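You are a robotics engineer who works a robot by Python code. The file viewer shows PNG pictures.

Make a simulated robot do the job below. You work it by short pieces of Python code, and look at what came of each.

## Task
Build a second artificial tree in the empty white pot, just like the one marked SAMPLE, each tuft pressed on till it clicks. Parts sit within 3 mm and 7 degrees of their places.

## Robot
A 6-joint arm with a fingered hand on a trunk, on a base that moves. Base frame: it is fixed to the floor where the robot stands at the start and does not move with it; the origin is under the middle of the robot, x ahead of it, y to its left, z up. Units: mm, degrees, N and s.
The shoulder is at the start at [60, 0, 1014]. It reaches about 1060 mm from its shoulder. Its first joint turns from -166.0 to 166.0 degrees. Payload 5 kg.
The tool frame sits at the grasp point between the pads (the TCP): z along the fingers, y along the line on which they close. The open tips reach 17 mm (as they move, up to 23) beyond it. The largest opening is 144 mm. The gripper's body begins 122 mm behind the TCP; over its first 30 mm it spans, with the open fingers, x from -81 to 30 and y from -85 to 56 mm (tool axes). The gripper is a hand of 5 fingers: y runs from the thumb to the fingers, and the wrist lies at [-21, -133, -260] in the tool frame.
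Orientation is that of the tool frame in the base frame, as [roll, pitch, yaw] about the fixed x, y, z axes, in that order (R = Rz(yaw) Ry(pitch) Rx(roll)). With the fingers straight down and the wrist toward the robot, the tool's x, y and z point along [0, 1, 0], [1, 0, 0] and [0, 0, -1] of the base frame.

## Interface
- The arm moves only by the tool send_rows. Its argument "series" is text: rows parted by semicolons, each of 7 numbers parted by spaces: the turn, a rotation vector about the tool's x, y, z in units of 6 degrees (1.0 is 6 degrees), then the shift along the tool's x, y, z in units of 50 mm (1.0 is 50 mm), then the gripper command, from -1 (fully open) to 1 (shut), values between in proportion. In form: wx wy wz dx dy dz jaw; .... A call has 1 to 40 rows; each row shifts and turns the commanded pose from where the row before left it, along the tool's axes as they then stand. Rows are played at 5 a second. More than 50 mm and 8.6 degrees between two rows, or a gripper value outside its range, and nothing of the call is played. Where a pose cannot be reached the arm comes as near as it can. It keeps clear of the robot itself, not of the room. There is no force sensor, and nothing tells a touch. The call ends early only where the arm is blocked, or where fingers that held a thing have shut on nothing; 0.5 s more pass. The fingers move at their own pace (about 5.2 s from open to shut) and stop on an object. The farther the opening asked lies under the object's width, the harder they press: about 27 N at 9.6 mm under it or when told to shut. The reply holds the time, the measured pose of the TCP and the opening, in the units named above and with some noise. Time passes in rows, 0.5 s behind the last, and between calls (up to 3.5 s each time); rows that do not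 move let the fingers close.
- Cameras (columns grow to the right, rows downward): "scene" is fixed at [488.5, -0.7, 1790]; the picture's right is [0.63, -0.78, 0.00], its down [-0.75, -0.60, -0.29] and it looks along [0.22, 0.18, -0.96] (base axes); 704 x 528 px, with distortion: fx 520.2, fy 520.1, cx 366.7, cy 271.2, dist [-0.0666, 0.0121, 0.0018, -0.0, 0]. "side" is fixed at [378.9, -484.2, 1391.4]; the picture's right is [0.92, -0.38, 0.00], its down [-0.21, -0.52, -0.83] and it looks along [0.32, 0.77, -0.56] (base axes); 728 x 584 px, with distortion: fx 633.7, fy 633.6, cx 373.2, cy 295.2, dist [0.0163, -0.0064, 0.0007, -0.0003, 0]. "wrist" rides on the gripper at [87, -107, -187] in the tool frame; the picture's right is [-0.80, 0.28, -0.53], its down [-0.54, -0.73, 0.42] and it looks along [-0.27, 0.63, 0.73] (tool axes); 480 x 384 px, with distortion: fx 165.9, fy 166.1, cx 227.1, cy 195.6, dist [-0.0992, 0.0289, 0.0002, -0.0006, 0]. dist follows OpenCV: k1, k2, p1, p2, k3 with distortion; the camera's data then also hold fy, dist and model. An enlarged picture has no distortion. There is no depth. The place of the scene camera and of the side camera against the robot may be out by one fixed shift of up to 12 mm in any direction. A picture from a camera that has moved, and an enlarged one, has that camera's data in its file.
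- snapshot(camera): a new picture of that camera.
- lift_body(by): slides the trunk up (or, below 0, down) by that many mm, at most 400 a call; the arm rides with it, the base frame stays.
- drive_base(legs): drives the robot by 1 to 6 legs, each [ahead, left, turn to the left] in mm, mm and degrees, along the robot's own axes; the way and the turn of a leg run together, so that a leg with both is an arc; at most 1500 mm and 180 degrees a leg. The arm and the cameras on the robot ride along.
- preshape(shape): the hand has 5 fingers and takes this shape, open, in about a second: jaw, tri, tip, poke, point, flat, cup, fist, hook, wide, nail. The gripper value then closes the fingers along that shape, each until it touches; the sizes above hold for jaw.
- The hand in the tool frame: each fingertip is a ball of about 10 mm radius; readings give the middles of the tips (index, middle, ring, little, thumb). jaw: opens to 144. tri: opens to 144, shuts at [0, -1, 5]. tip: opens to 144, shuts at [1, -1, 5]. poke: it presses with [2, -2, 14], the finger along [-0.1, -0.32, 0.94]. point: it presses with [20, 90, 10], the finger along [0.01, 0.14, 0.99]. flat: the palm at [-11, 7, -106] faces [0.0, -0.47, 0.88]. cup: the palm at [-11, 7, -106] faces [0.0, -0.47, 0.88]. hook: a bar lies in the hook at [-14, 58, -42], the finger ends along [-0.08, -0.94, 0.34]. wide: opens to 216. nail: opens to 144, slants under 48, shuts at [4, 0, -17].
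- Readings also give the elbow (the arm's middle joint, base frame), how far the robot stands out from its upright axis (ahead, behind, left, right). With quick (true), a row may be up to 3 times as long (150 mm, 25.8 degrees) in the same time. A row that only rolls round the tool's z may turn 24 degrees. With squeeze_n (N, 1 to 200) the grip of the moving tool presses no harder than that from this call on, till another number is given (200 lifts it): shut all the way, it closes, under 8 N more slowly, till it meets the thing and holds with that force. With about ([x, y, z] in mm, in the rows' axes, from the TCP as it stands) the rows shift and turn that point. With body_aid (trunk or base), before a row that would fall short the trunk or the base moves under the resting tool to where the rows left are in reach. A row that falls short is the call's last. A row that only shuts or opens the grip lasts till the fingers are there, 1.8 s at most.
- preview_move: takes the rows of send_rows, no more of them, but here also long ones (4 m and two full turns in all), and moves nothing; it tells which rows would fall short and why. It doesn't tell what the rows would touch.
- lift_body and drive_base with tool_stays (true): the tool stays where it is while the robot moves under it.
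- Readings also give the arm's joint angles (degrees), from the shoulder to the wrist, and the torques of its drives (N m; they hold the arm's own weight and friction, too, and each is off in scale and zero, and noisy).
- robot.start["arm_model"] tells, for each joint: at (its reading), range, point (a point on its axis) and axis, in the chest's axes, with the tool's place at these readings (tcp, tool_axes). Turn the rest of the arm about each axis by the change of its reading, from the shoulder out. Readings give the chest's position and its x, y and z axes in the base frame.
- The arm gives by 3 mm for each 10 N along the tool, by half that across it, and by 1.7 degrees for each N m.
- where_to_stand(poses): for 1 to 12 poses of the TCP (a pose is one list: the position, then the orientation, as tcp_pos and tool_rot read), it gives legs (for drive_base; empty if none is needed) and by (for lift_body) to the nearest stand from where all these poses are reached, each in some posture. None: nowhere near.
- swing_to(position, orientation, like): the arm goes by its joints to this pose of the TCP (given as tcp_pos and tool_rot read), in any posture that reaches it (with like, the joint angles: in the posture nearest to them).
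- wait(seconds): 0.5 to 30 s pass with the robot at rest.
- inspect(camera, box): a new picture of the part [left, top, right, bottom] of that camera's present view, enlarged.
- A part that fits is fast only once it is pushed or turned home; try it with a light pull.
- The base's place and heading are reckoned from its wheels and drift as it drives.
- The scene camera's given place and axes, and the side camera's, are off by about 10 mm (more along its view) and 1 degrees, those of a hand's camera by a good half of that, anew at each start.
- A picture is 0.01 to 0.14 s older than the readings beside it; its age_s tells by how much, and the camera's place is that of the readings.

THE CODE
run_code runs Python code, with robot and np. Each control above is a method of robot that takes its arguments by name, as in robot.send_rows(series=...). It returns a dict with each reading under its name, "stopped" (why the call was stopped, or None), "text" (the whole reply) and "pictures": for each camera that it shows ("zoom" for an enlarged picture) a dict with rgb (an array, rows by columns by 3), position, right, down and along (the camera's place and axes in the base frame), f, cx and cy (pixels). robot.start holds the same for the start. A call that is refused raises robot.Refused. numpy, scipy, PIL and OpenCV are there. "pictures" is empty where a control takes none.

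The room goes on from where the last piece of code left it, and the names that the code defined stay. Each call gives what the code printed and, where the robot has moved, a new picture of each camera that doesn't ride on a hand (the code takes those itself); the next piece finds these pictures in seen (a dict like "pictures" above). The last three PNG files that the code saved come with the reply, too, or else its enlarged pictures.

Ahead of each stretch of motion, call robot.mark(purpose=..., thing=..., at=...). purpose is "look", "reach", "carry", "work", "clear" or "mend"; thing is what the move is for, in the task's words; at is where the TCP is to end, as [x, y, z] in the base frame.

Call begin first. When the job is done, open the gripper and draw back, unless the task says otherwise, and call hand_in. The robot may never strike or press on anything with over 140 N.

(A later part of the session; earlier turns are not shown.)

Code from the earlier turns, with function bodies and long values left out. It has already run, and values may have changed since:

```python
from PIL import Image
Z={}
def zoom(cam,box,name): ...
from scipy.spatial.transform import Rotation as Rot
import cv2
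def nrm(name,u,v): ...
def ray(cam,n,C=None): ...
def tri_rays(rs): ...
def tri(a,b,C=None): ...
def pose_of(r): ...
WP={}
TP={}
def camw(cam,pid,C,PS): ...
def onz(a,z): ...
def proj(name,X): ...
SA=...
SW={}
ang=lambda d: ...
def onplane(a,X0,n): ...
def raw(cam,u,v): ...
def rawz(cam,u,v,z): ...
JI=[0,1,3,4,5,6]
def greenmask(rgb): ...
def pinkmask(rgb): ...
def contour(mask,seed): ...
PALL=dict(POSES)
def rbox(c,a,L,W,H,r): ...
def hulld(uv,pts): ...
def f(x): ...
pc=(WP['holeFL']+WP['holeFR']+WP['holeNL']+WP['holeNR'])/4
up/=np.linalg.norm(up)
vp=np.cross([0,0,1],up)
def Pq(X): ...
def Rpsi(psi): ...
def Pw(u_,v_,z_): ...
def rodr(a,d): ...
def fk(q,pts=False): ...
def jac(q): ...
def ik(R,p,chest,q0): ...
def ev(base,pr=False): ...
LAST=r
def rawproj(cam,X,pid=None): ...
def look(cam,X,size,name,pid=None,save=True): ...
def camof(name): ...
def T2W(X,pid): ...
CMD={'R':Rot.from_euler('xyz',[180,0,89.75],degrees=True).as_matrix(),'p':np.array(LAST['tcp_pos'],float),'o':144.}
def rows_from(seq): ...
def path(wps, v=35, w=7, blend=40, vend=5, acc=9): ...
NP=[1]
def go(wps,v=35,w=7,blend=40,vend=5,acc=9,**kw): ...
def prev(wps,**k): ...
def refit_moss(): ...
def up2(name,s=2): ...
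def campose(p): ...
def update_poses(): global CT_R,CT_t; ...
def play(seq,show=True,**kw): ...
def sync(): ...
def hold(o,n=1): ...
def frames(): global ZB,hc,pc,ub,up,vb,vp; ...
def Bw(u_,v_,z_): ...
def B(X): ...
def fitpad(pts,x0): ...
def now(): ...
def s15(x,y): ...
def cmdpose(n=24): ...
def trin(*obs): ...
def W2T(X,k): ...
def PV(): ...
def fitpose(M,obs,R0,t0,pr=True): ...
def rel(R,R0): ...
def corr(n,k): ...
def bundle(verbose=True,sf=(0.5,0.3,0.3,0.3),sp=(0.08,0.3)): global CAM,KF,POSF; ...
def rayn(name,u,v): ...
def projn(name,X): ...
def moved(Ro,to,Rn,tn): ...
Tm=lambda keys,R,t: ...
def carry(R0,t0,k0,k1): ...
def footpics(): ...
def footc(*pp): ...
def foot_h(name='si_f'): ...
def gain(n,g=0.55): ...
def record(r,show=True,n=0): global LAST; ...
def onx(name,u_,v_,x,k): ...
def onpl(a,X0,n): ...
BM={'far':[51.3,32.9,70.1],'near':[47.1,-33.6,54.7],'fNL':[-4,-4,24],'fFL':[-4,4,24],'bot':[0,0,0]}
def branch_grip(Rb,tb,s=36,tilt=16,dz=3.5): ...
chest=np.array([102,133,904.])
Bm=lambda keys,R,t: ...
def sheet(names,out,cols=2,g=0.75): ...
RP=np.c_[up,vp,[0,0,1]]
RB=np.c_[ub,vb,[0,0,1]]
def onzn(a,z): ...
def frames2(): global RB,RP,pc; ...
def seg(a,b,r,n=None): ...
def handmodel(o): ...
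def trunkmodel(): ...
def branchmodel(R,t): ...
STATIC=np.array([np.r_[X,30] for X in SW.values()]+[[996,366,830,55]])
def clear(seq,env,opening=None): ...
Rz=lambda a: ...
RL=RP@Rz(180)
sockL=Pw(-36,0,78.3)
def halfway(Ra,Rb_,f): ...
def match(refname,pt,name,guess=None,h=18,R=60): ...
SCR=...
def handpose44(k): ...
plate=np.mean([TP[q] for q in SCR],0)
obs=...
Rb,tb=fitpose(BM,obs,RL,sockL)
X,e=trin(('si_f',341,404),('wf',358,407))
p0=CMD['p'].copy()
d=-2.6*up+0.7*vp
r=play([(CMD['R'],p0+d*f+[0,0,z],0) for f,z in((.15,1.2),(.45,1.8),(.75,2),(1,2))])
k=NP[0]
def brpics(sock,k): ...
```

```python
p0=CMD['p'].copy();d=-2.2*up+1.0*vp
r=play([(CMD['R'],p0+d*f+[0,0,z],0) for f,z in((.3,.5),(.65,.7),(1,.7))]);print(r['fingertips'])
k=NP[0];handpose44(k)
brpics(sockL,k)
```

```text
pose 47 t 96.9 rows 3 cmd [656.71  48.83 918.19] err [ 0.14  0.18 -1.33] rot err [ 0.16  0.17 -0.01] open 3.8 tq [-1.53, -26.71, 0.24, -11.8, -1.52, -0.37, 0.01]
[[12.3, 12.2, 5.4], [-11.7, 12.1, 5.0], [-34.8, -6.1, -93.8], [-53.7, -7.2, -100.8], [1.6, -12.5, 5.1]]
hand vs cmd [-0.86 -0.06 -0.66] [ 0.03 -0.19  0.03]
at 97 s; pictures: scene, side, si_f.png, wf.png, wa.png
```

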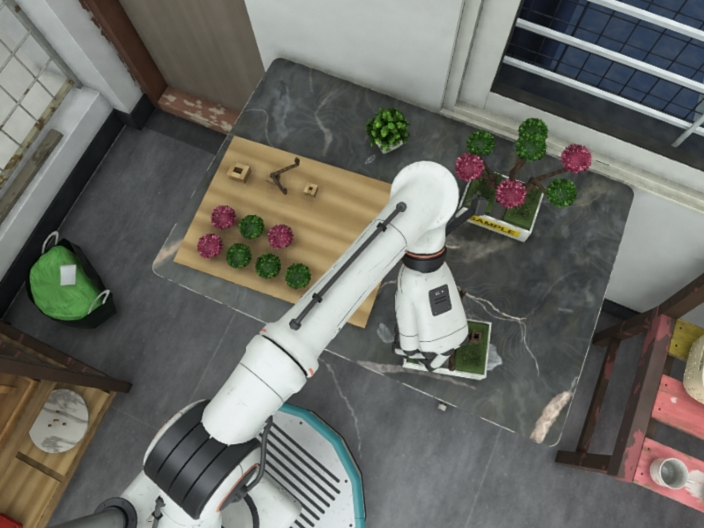

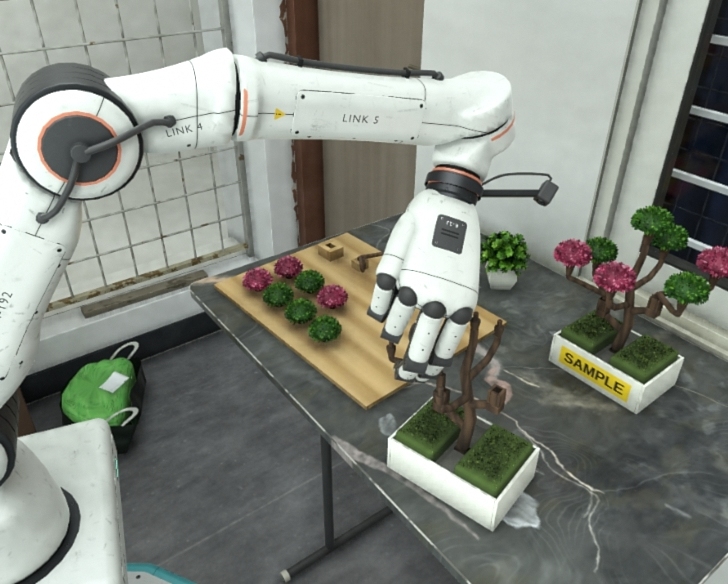

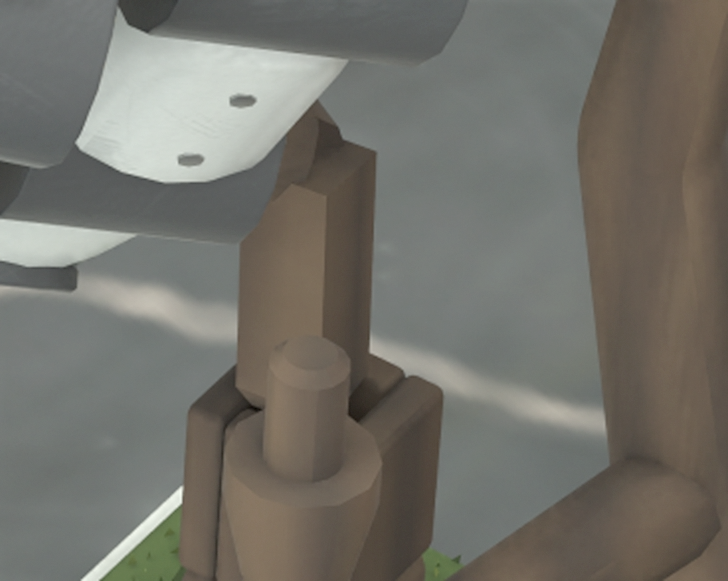

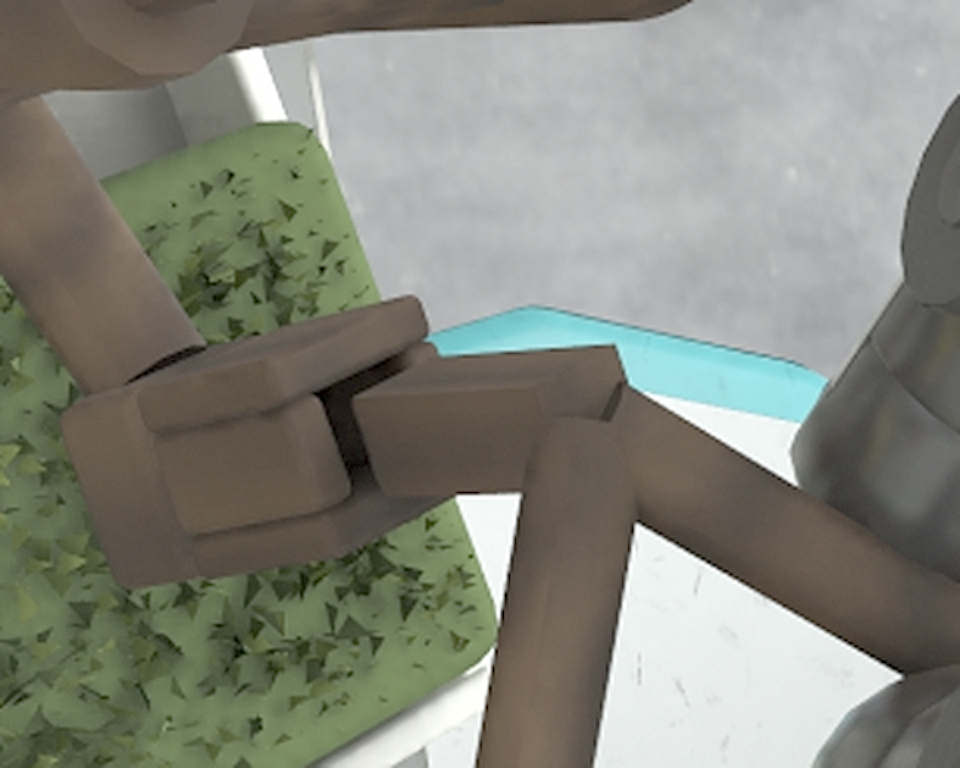

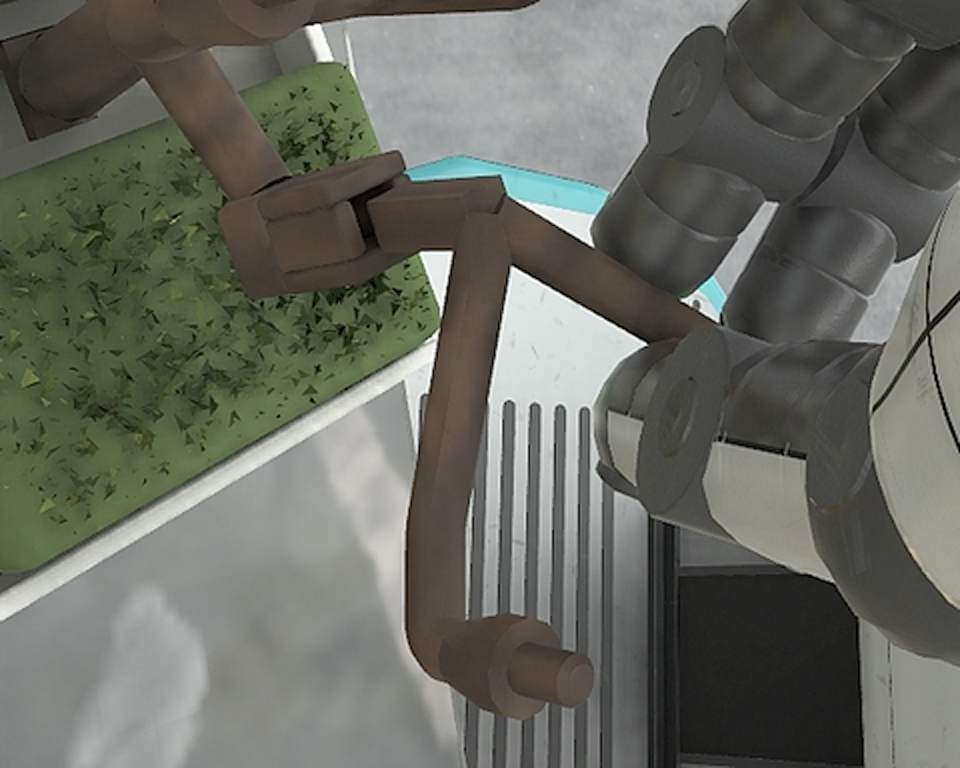

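```python
obs=[('fFL','si_f',327,195),('fNL','si_f',376,151),('bFR','si_f',237,388),('bNL','si_f',369,368),('fNL','wf',539,386),('fFL','wf',615,345),('bNL','wf',353,396),('bNR','wf',387,497),('near','wa',576,681)]
Rb,tb=fitpose(BM,obs,RL,sockL);print(Pq(tb),np.degrees(Rot.from_matrix(RP.T@Rb@Rz(180)).as_rotvec()))
X,e=trin(('si_f',443,394),('wf',268,360));print('sock corner',Pq(X),e)
X,e=trin(('si_f',369,368),('wf',353,396));print('foot corner',Pq(X),e)
def overlay(name,polys,out=None,g=.6):
    a=(255*(Z[name]['rgb']/255.)**g).astype(np.uint8).copy()
    for Pp,c in polys: cv2.polylines(a,[np.round(projn(name,Pp)*16).astype(np.int32)],True,c,1,cv2.LINE_AA,4)
    Image.fromarray(a).save((out or name)+'.png')
sq=lambda c,R,h:[c+R@[a*h,b*h,0] for a,b in((-1,-1),(1,-1),(1,1),(-1,1))]
sl=Pw(-37.2,-0.4,77.9)
for n in('si_f','wf'): overlay(n,[(sq(sl,RP,4.25),(255,255,0)),(sq(sl,RP,8.25),(255,255,0)),(sq(tb+Rb@[0,0,1.5],Rb,4),(0,255,255)),(sq(tb+Rb@[0,0,24],Rb,4),(0,255,255))])
```

```text
res [('fFL', 'si_f', 0.14), ('fNL', 'si_f', 0.15), ('bFR', 'si_f', 0.3), ('bNL', 'si_f', 0.31), ('fNL', 'wf', 0.31), ('fFL', 'wf', 0.47), ('bNL', 'wf', 0.22), ('bNR', 'wf', 0.16), ('near', 'wa', 0.56)]
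[-38.45  -1.03  77.9 ] [-3.29 -4.89  0.93]
sock corner [-29.64   7.14  77.28] 0.00020593767864325786
foot corner [-34.58   3.17  80.07] 0.19461259641925593
at 97 s; pictures: si_f.png, wf.png
```

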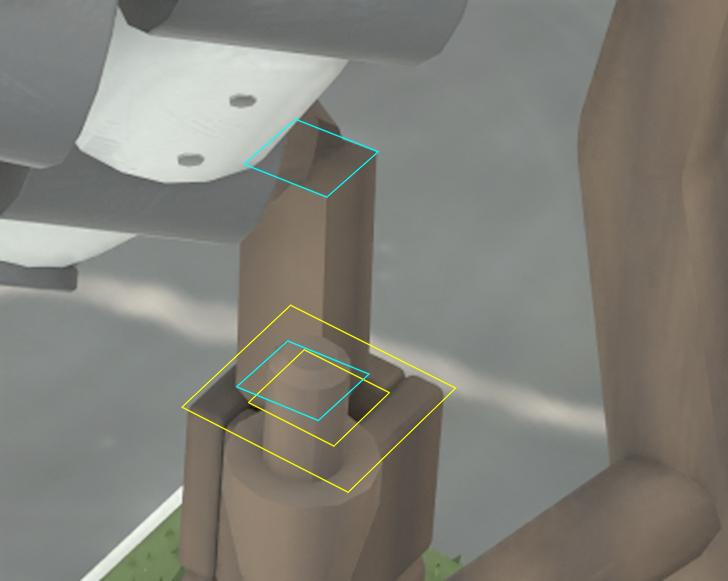

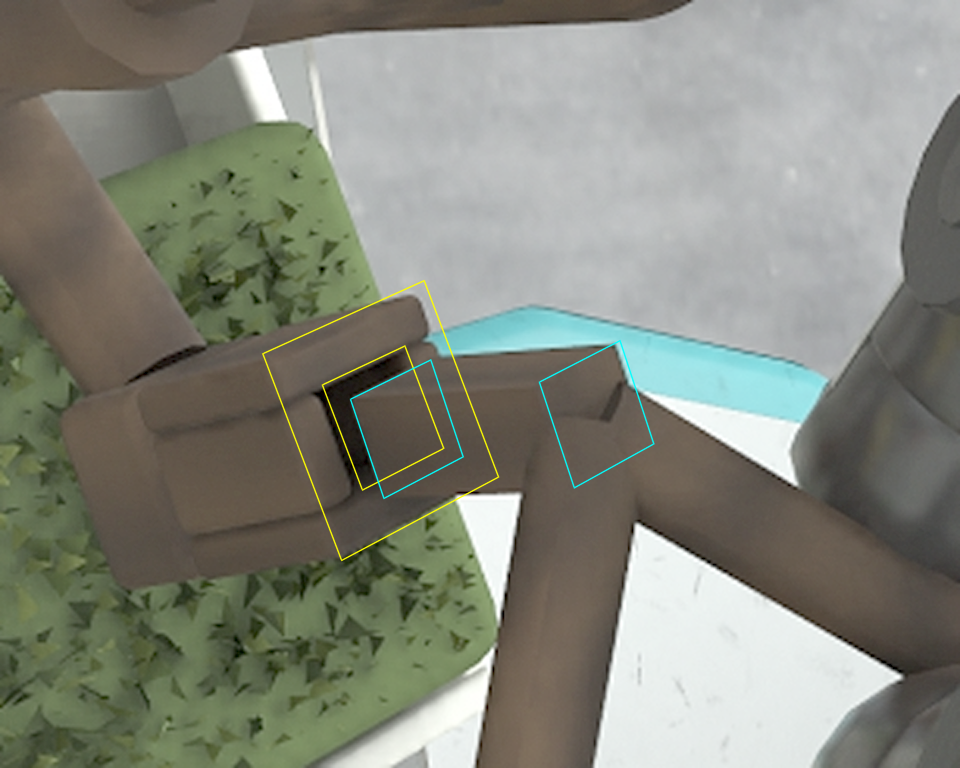

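```python
Rsock=RP@Rot.from_rotvec(np.radians([0,-0.8,0])).as_matrix()@Rz(180)
def about(Rb,tb,Rn,tn,fs,dz=None):
    k=NP[0];Rm,pm=PV()[k];out=[]
    for i,f in enumerate(fs):
        Ri=halfway(Rb,Rn,f);ti=tb+(tn-tb)*f+[0,0,dz[i] if dz else 0];D=Ri@Rb.T
        out.append((D@CMD['R'],CMD['p']+(D@(pm-tb)+ti-pm),CMD['o']))
    return out
r=play(about(Rb,tb,Rsock,Pw(-37.45,-0.35,78.2),(.3,.65,1,1),(.4,.4,0,0)));print(r['fingertips'])
k=NP[0];handpose44(k)
brpics(sockL,k);print(W2T(WP['top42'],k))
```

```text
pose 48 t 98.0 rows 4 cmd [657.47  45.19 919.61] err [ 0.29  1.   -1.57] rot err [ 0.22  0.08 -0.15] open 2.7 tq [-1.24, -26.55, 0.43, -11.53, -1.23, -0.15, -0.03]
[[12.9, 11.2, 6.2], [-11.7, 12.1, 5.0], [-34.8, -6.1, -93.8], [-53.7, -7.2, -100.8], [1.2, -12.3, 4.3]]
hand vs cmd [-0.76  0.45 -0.76] [ 0.14 -0.04  0.16]
[  34.1    10.79 -106.17]
at 98 s; pictures: scene, side, si_f.png, wf.png, wa.png
```

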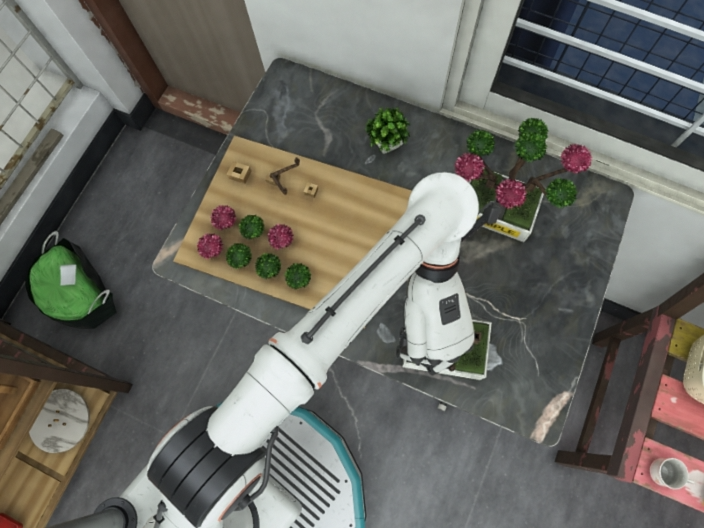

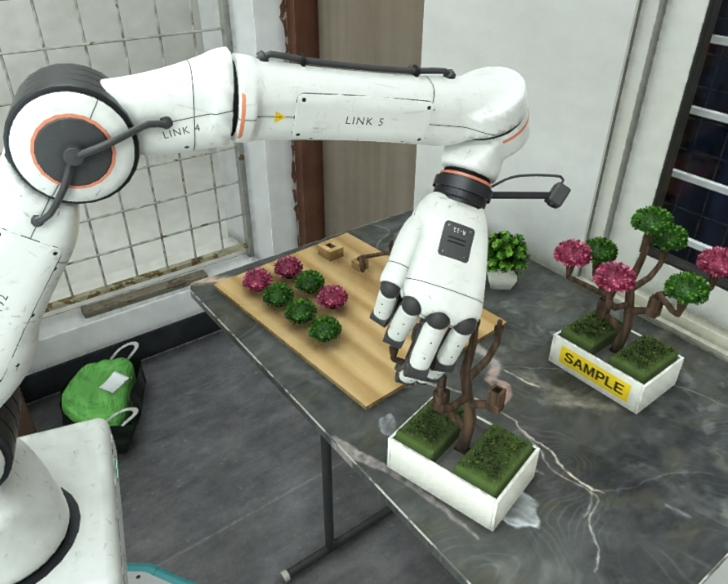

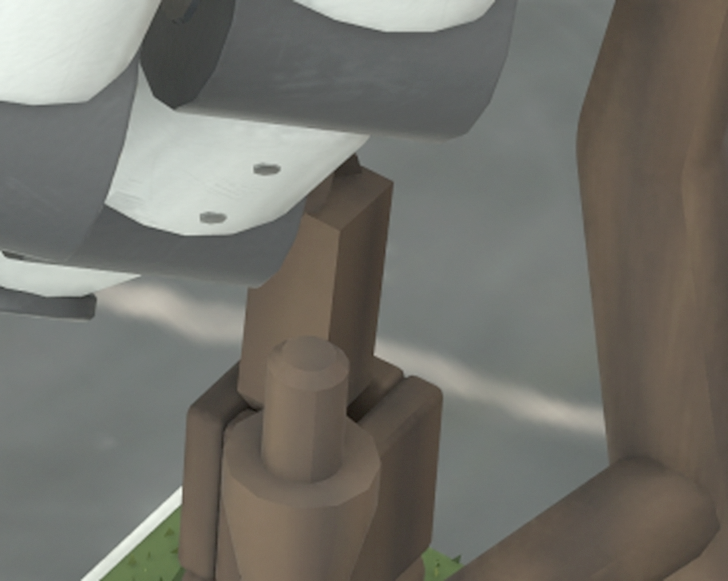

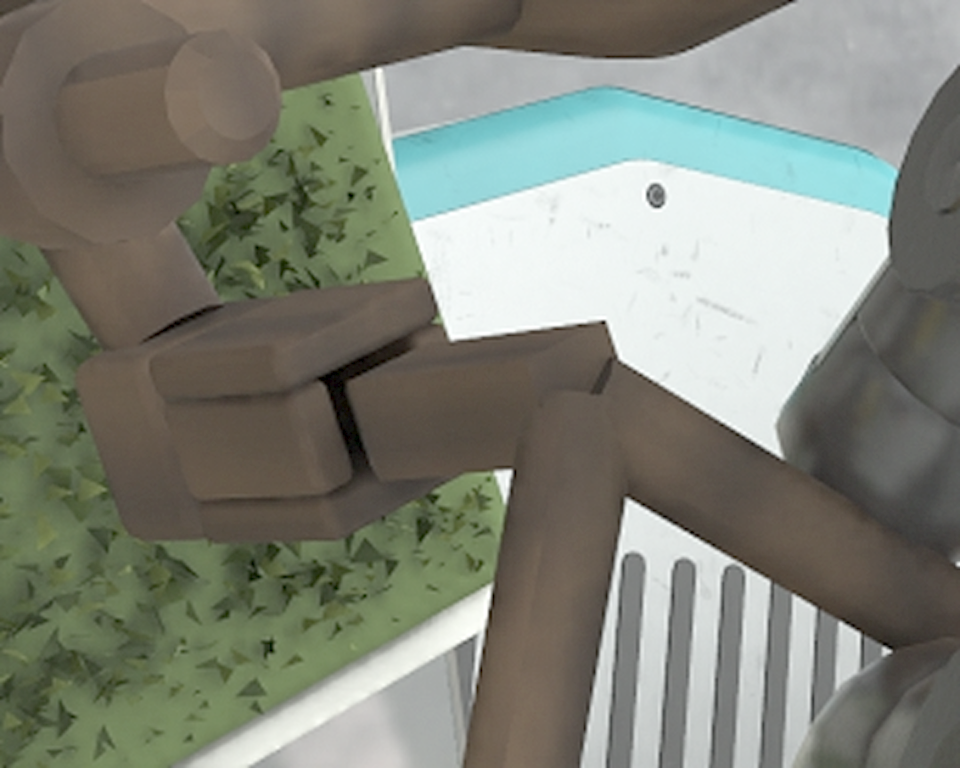

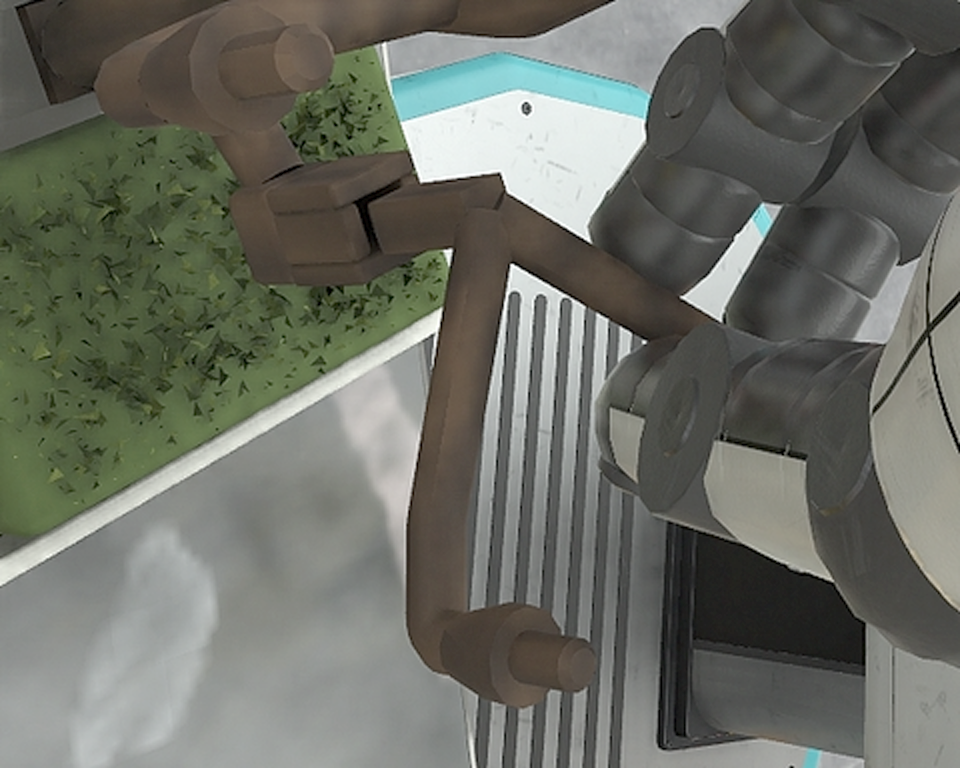

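```python
obs=[('fFL','si_f',340,229),('fNL','si_f',394,182),('bFR','si_f',238,391),('bNL','si_f',371,373),('fNL','wf',530,364),('fFL','wf',606,321),('bNL','wf',345,381),('bNR','wf',378,479),('near','wa',579,664)]
Rb,tb=fitpose(BM,obs,RL,sockL);print(Pq(tb),np.degrees(Rot.from_matrix(RP.T@Rb@Rz(180)).as_rotvec()))
X,e=trin(('si_f',442,394),('wf',274,350));print('sock corner',Pq(X),e)
X,e=trin(('si_f',371,373),('wf',345,381));print('foot corner',Pq(X),e)
sl=Pw(-37.5,-0.35,77.7)
for n in('si_f','wf'): overlay(n,[(sq(sl,RP,4.25),(255,255,0)),(sq(sl,RP,7.9),(255,255,0)),(sq(tb+Rb@[0,0,1.5],Rb,4),(0,255,255)),(sq(tb+Rb@[0,0,24],Rb,4),(0,255,255))])
```

```text
res [('fFL', 'si_f', 0.2), ('fNL', 'si_f', 0.07), ('bFR', 'si_f', 0.35), ('bNL', 'si_f', 0.62), ('fNL', 'wf', 0.64), ('fFL', 'wf', 0.35), ('bNL', 'wf', 0.23), ('bNR', 'wf', 0.3), ('near', 'wa', 0.57)]
[-38.49  -0.53  77.1 ] [ 1.09  1.22 -1.65]
sock corner [-29.84   7.17  77.21] 0.17112455942424176
foot corner [-34.32   3.45  79.34] 0.5621519520359957
at 98 s; pictures: si_f.png, wf.png
```

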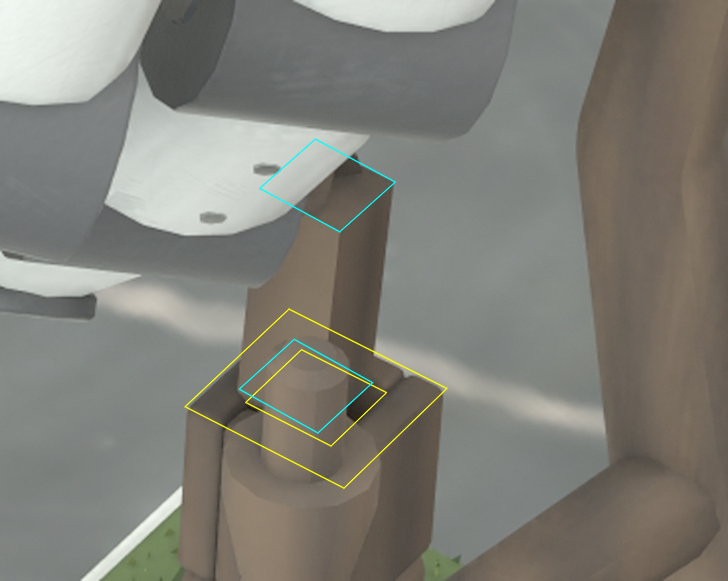

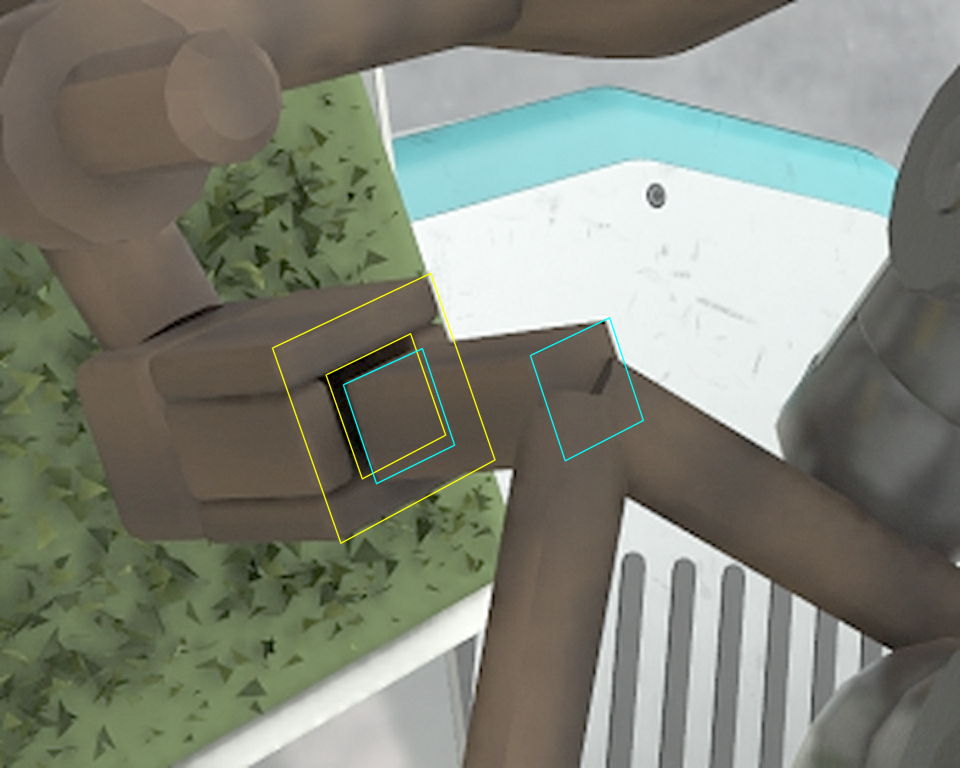

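```python
robot.mark(purpose='work',thing='forked branch into the left socket',at=list(CMD['p']+[0,0,-15]))
p0=CMD['p'].copy();d=0.5*up+0.1*vp
r=play([(CMD['R'],p0+d*f+[0,0,z],0) for f,z in((.7,-1),(1,-2.5),(1,-4))]);print(r['fingertips'])
k=NP[0];handpose44(k)
brpics(sockL,k)
```

```text
pose 49 t 98.8 rows 3 cmd [657.8   44.81 915.61] err [ 0.07  0.89 -1.63] rot err [ 0.25  0.12 -0.13] open 2.7 tq [-1.6, -26.41, 0.16, -11.74, -1.34, -0.06, 0.01]
[[12.9, 11.2, 6.2], [-11.7, 12.1, 5.0], [-34.8, -6.1, -93.8], [-53.7, -7.2, -100.8], [1.2, -12.3, 4.3]]
hand vs cmd [-1.03 -0.   -0.93] [ 0.25 -0.23  0.02]
at 99 s; pictures: scene, side, si_f.png, wf.png, wa.png
```

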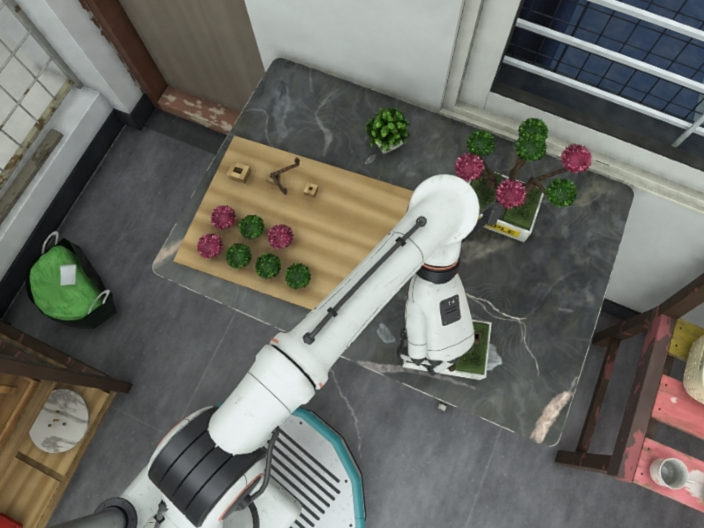

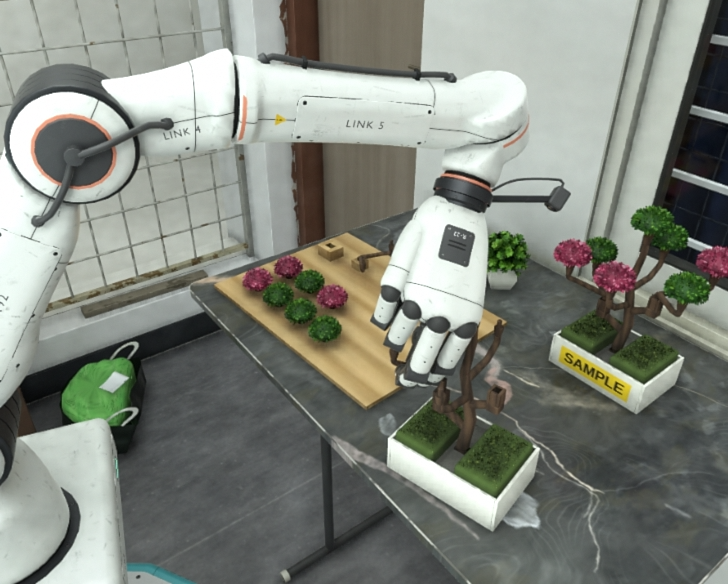

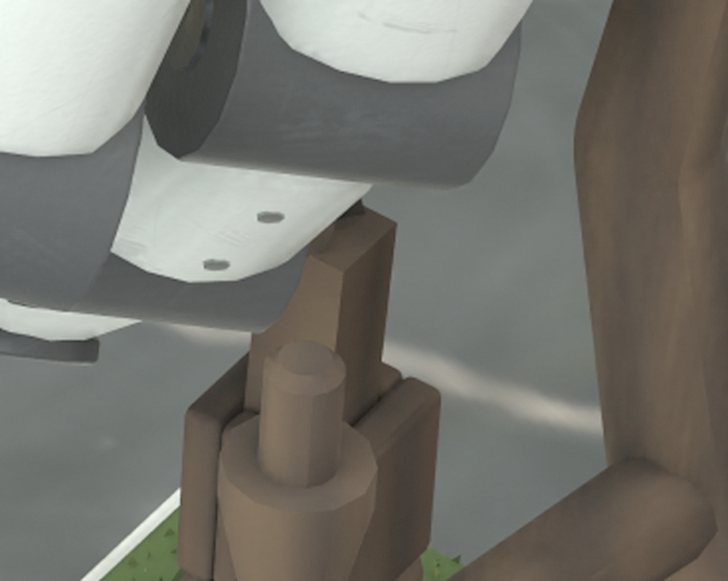

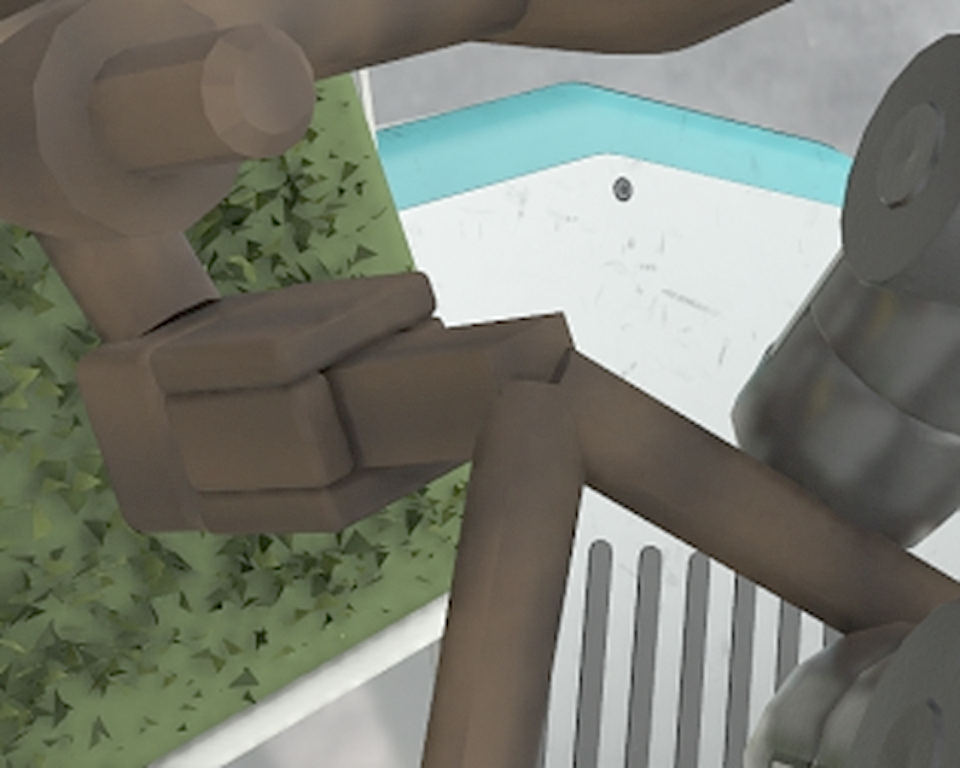

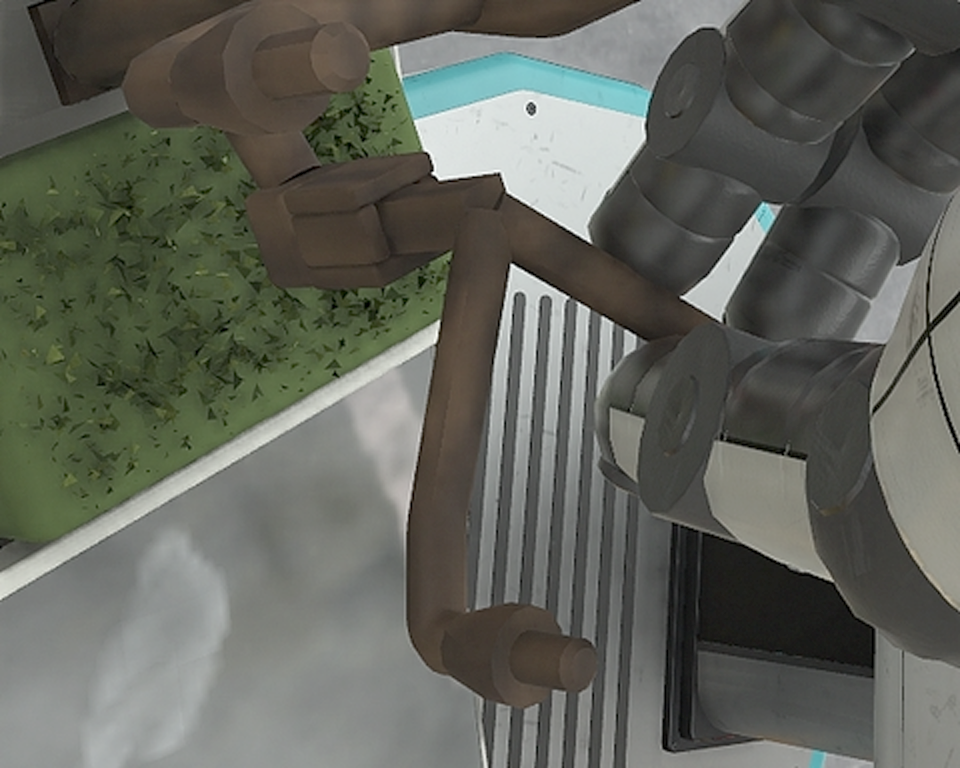

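```python
tb1=Pw(-37.6,-0.4,73.1)
Rn=halfway(Rb,RP@Rot.from_rotvec(np.radians([0,-0.4,0])).as_matrix()@Rz(180),.7)
r=play(about(Rb,tb1,Rn,Pw(-37.0,-0.2,73.1),(.5,1,1,1,1),(-2,-5,-8,-10.5,-12.5)));print(r['fingertips'])
k=NP[0];handpose44(k)
look('side',sockL+[0,0,12],60,'si_f');gain('si_f',.7)
look('wrist',sockL+[0,0,12],70,'wf',k);up2('wf');gain('wf',.6)
look('wrist',T2W([25,0,-45],k),220,'wa',k);up2('wa');gain('wa',.7)
```

```text
pose 50 t 100.2 rows 5 cmd [658.03  44.74 902.79] err [ 2.37  1.34 -1.55] rot err [ 0.13  0.17 -0.18] open 2.7 tq [-1.46, -26.97, 0.28, -11.2, -1.34, -0.14, 0.03]
[[11.5, 12.0, 6.1], [-11.7, 12.1, 5.0], [-34.8, -6.1, -93.8], [-53.7, -7.2, -100.8], [1.2, -12.3, 4.3]]
hand vs cmd [ 0.91  0.85 -1.16] [ 0.08 -0.13  0.28]
at 100 s; pictures: scene, side, si_f.png, wf.png, wa.png
```

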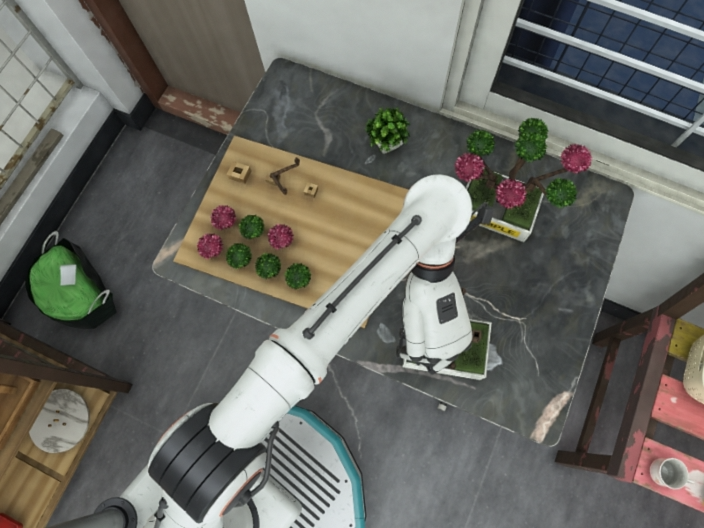

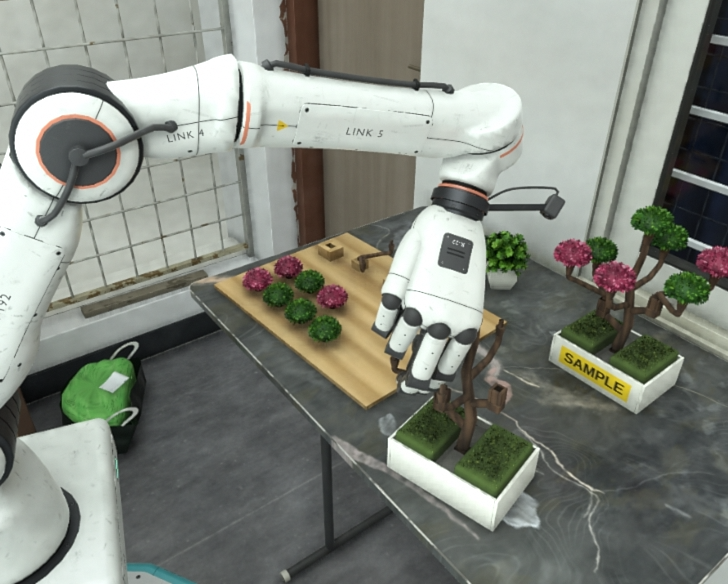

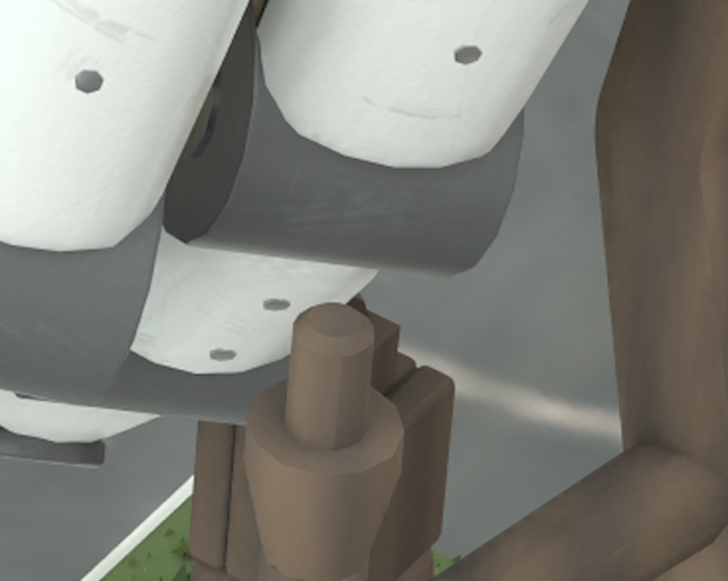

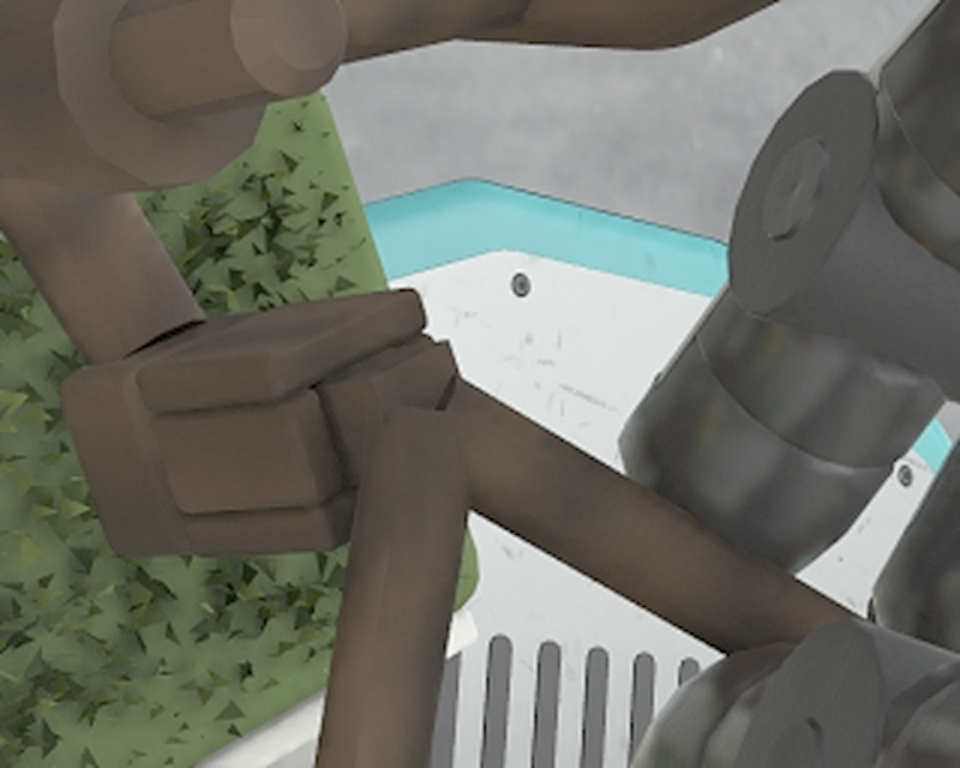

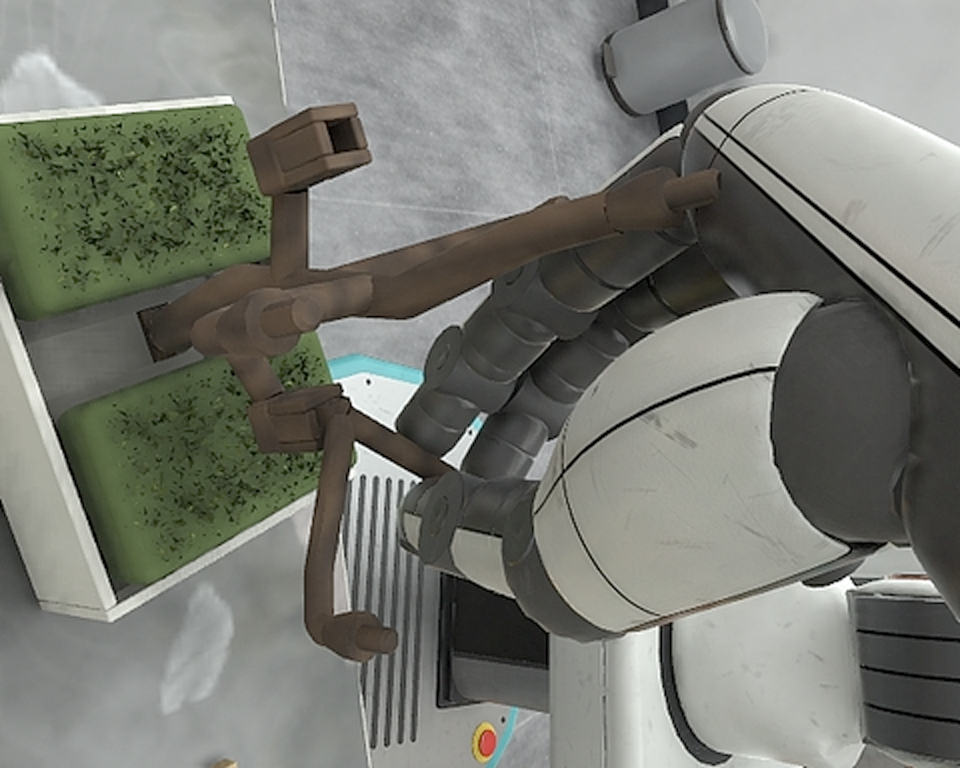

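```python
X,e=trin(('si_f',400,327),('wf',370,383));print('foot top corner',Pq(X),e)
obs=[('fNL','si_f',400,327),('fNL','wf',370,383),('fFL','wf',448,340),('near','wa',388,641)]
Rb2,tb_=fitpose(BM,obs,RL,sockL);print(Pq(tb_),np.degrees(Rot.from_matrix(RP.T@Rb2@Rz(180)).as_rotvec()))
c=[onzn(('si_spot',*p),WP['potFL'][2]) for p in [(45,109),(498,375),(698,227)]]
sc=(c[0]+c[2])/2;sc[2]=pc[2];u=c[1]-c[0];u/=np.linalg.norm(u);v=np.cross([0,0,1],u)
Sq=lambda X:np.array([(X-sc)@u,(X-sc)@v,X[2]-sc[2]])
for kk,(a,b) in SA.items(): SW[kk]=trin(('sc_sample',*a),('si_sample',*b))[0];print(kk,Sq(SW[kk]))
look('side',sc+36*u+[0,0,118],50,'si_ss');overlay('si_ss',[(sq(sc+36*u+[0,0,118],np.c_[u,v,[0,0,1]],7.9),(255,255,0)),(sq(sc+36*u+[0,0,124],np.c_[u,v,[0,0,1]],4),(0,255,255))])
```

```text
foot top corner [-33.76   5.79  83.43] 0.2870576349766752
res [('fNL', 'si_f', 0.11), ('fNL', 'wf', 0.18), ('fFL', 'wf', 0.06), ('near', 'wa', 0.01)]
[-39.96  -0.06  60.28] [-4.29  5.69  1.33]
top [ -0.04  -1.4  220.52]
back [ -0.98  61.49 177.23]
front [  0.6  -63.33 156.84]
Lpink [-85.81 -34.13 144.9 ]
Lgreen [-81.96  32.66 129.04]
Rpink [ 85.04  31.9  185.13]
Rgreen [ 81.38 -33.78 168.91]
at 100 s; pictures: si_ss.png
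```

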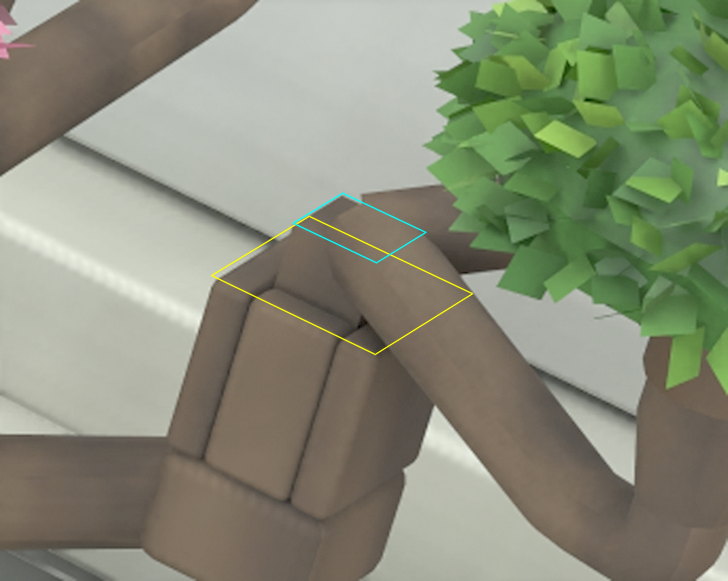

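```python
tb1w=Bw(75.7,12.85,0);Rg,pg=branch_grip(RB,tb1w);pg=pg+[0,0,3]
p0=CMD['p'].copy();R0=CMD['R'].copy()
TREE=np.r_[trunkmodel(),branchmodel(RL,Pw(-36,0,60))]
robot.mark(purpose='clear',thing='forked branch',at=list(p0+[0,0,58]-12*up))
play(hold(24))
wp=[(p0+[0,0,62]-8*up,None,26),(p0+[0,0,55]-70*up+15*vp,Rz(-150)@Rg,None),([740,330,915],Rz(-60)@Rg,None),(pg+[0,0,72],Rg,None),(pg,None,None)]
seq=path(wp,v=26,w=8,blend=25,vend=3.5,acc=5);print(len(seq))
print([c[0] for c in clear(seq,np.r_[TREE,STATIC,branchmodel(RB,tb1w)])])
r=robot.preview_move(series=rows_from(seq));print(r['text'][:200])
q=np.array(LAST['joint angles'])[JI];o=[]
for R_,p_,_ in seq: q,e=ik(R_,p_,chest,q);o.append(round(q[4]))
print(o)
```

```text
pose 51 t 101.9 rows 1 cmd [658.03  44.74 902.79] err [ 2.11  1.33 -1.45] rot err [ 0.18  0.18 -0.16] open 22.2 tq [-1.03, -26.2, 0.32, -11.86, -1.57, -0.06, 0.01]
31
[6, 8, 9, 15, 16, 14, 29, 41, 47, 60, 74, 88, 106, 125, 145, 161, 157, 136, 116, 97, 81, 65, 48, 37, 35, 30, 19, 13, 10, 9, 8]
every row is in reach
fingertips at the last pose, as now bent (base frame): [[802.0, 511.0, 800.0], [820.0, 497.0, 807.0], [797.0, 471.0, 897.0], [809.0, 463.0, 908.0], [783.0, 469.0, 804.0]]
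[138, 140, 145, 150, 147, 141, 136, 130, 125, 119, 113, 107, 102, 96, 89, 83, 77, 71, 65, 59, 53, 48, 44, 41, 40, 39, 36, 34, 32, 30, 30]
at 102 s; pictures: scene, side
```

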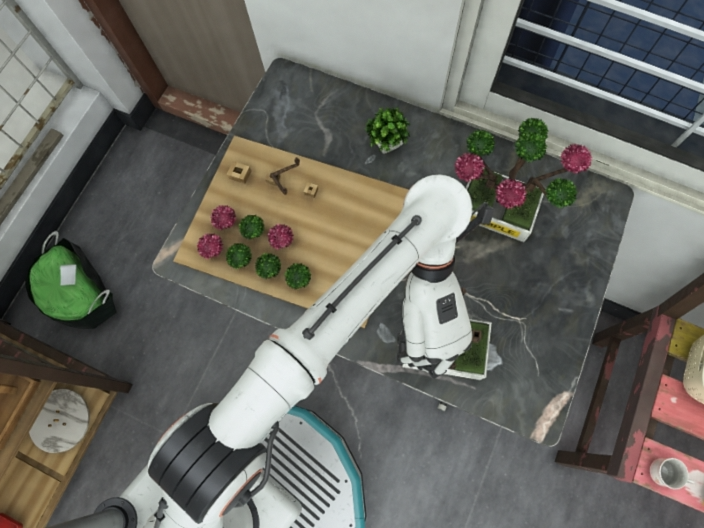

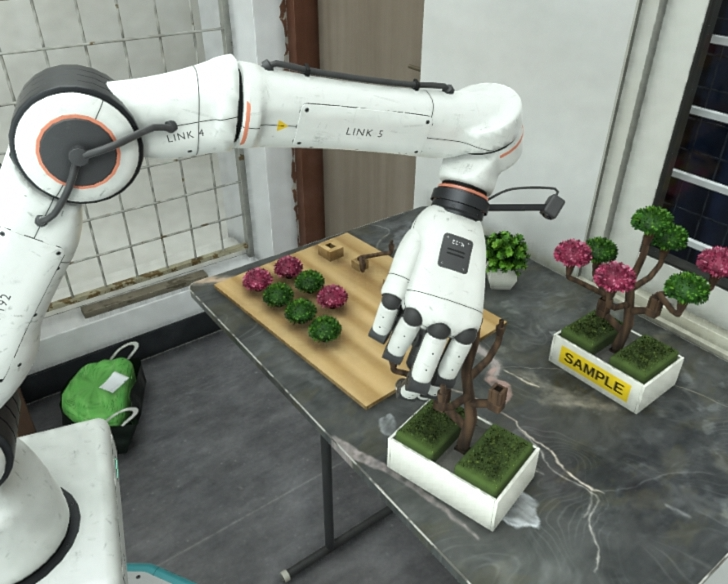

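```python
robot.mark(purpose='reach',thing='second forked branch',at=list(pg))
r=play(seq);print(r['fingertips'])
k=NP[0]
look('wrist',T2W([10,-5,5],k),130,'wa',k);up2('wa')
print(projn('wa',Bm(['near','fNL','fFL'],RB,tb1w)))
look('side',Pw(-25,0,135),170,'si_a');gain('si_a',.75);look('scene',Pw(-25,0,120),190,'sc_a');gain('sc_a',.75)
```

```text
pose 52 t 108.7 rows 31 cmd [796.71 486.77 809.88] err [-0.93  2.21 -0.88] rot err [-0.03 -0.11 -0.05] open 23.2 tq [-1.07, -29.37, 0.64, -15.16, 0.4, -1.91, 0.06]
[[12.7, 23.3, 5.7], [-11.7, 22.3, 6.5], [-35.2, -9.7, -79.0], [-52.1, -12.3, -88.2], [0.7, -23.9, 4.9]]
[[450.67 707.28]
 [291.39 232.98]
 [331.45 211.59]]
at 109 s; pictures: scene, side, wa.png, si_a.png, sc_a.png
```

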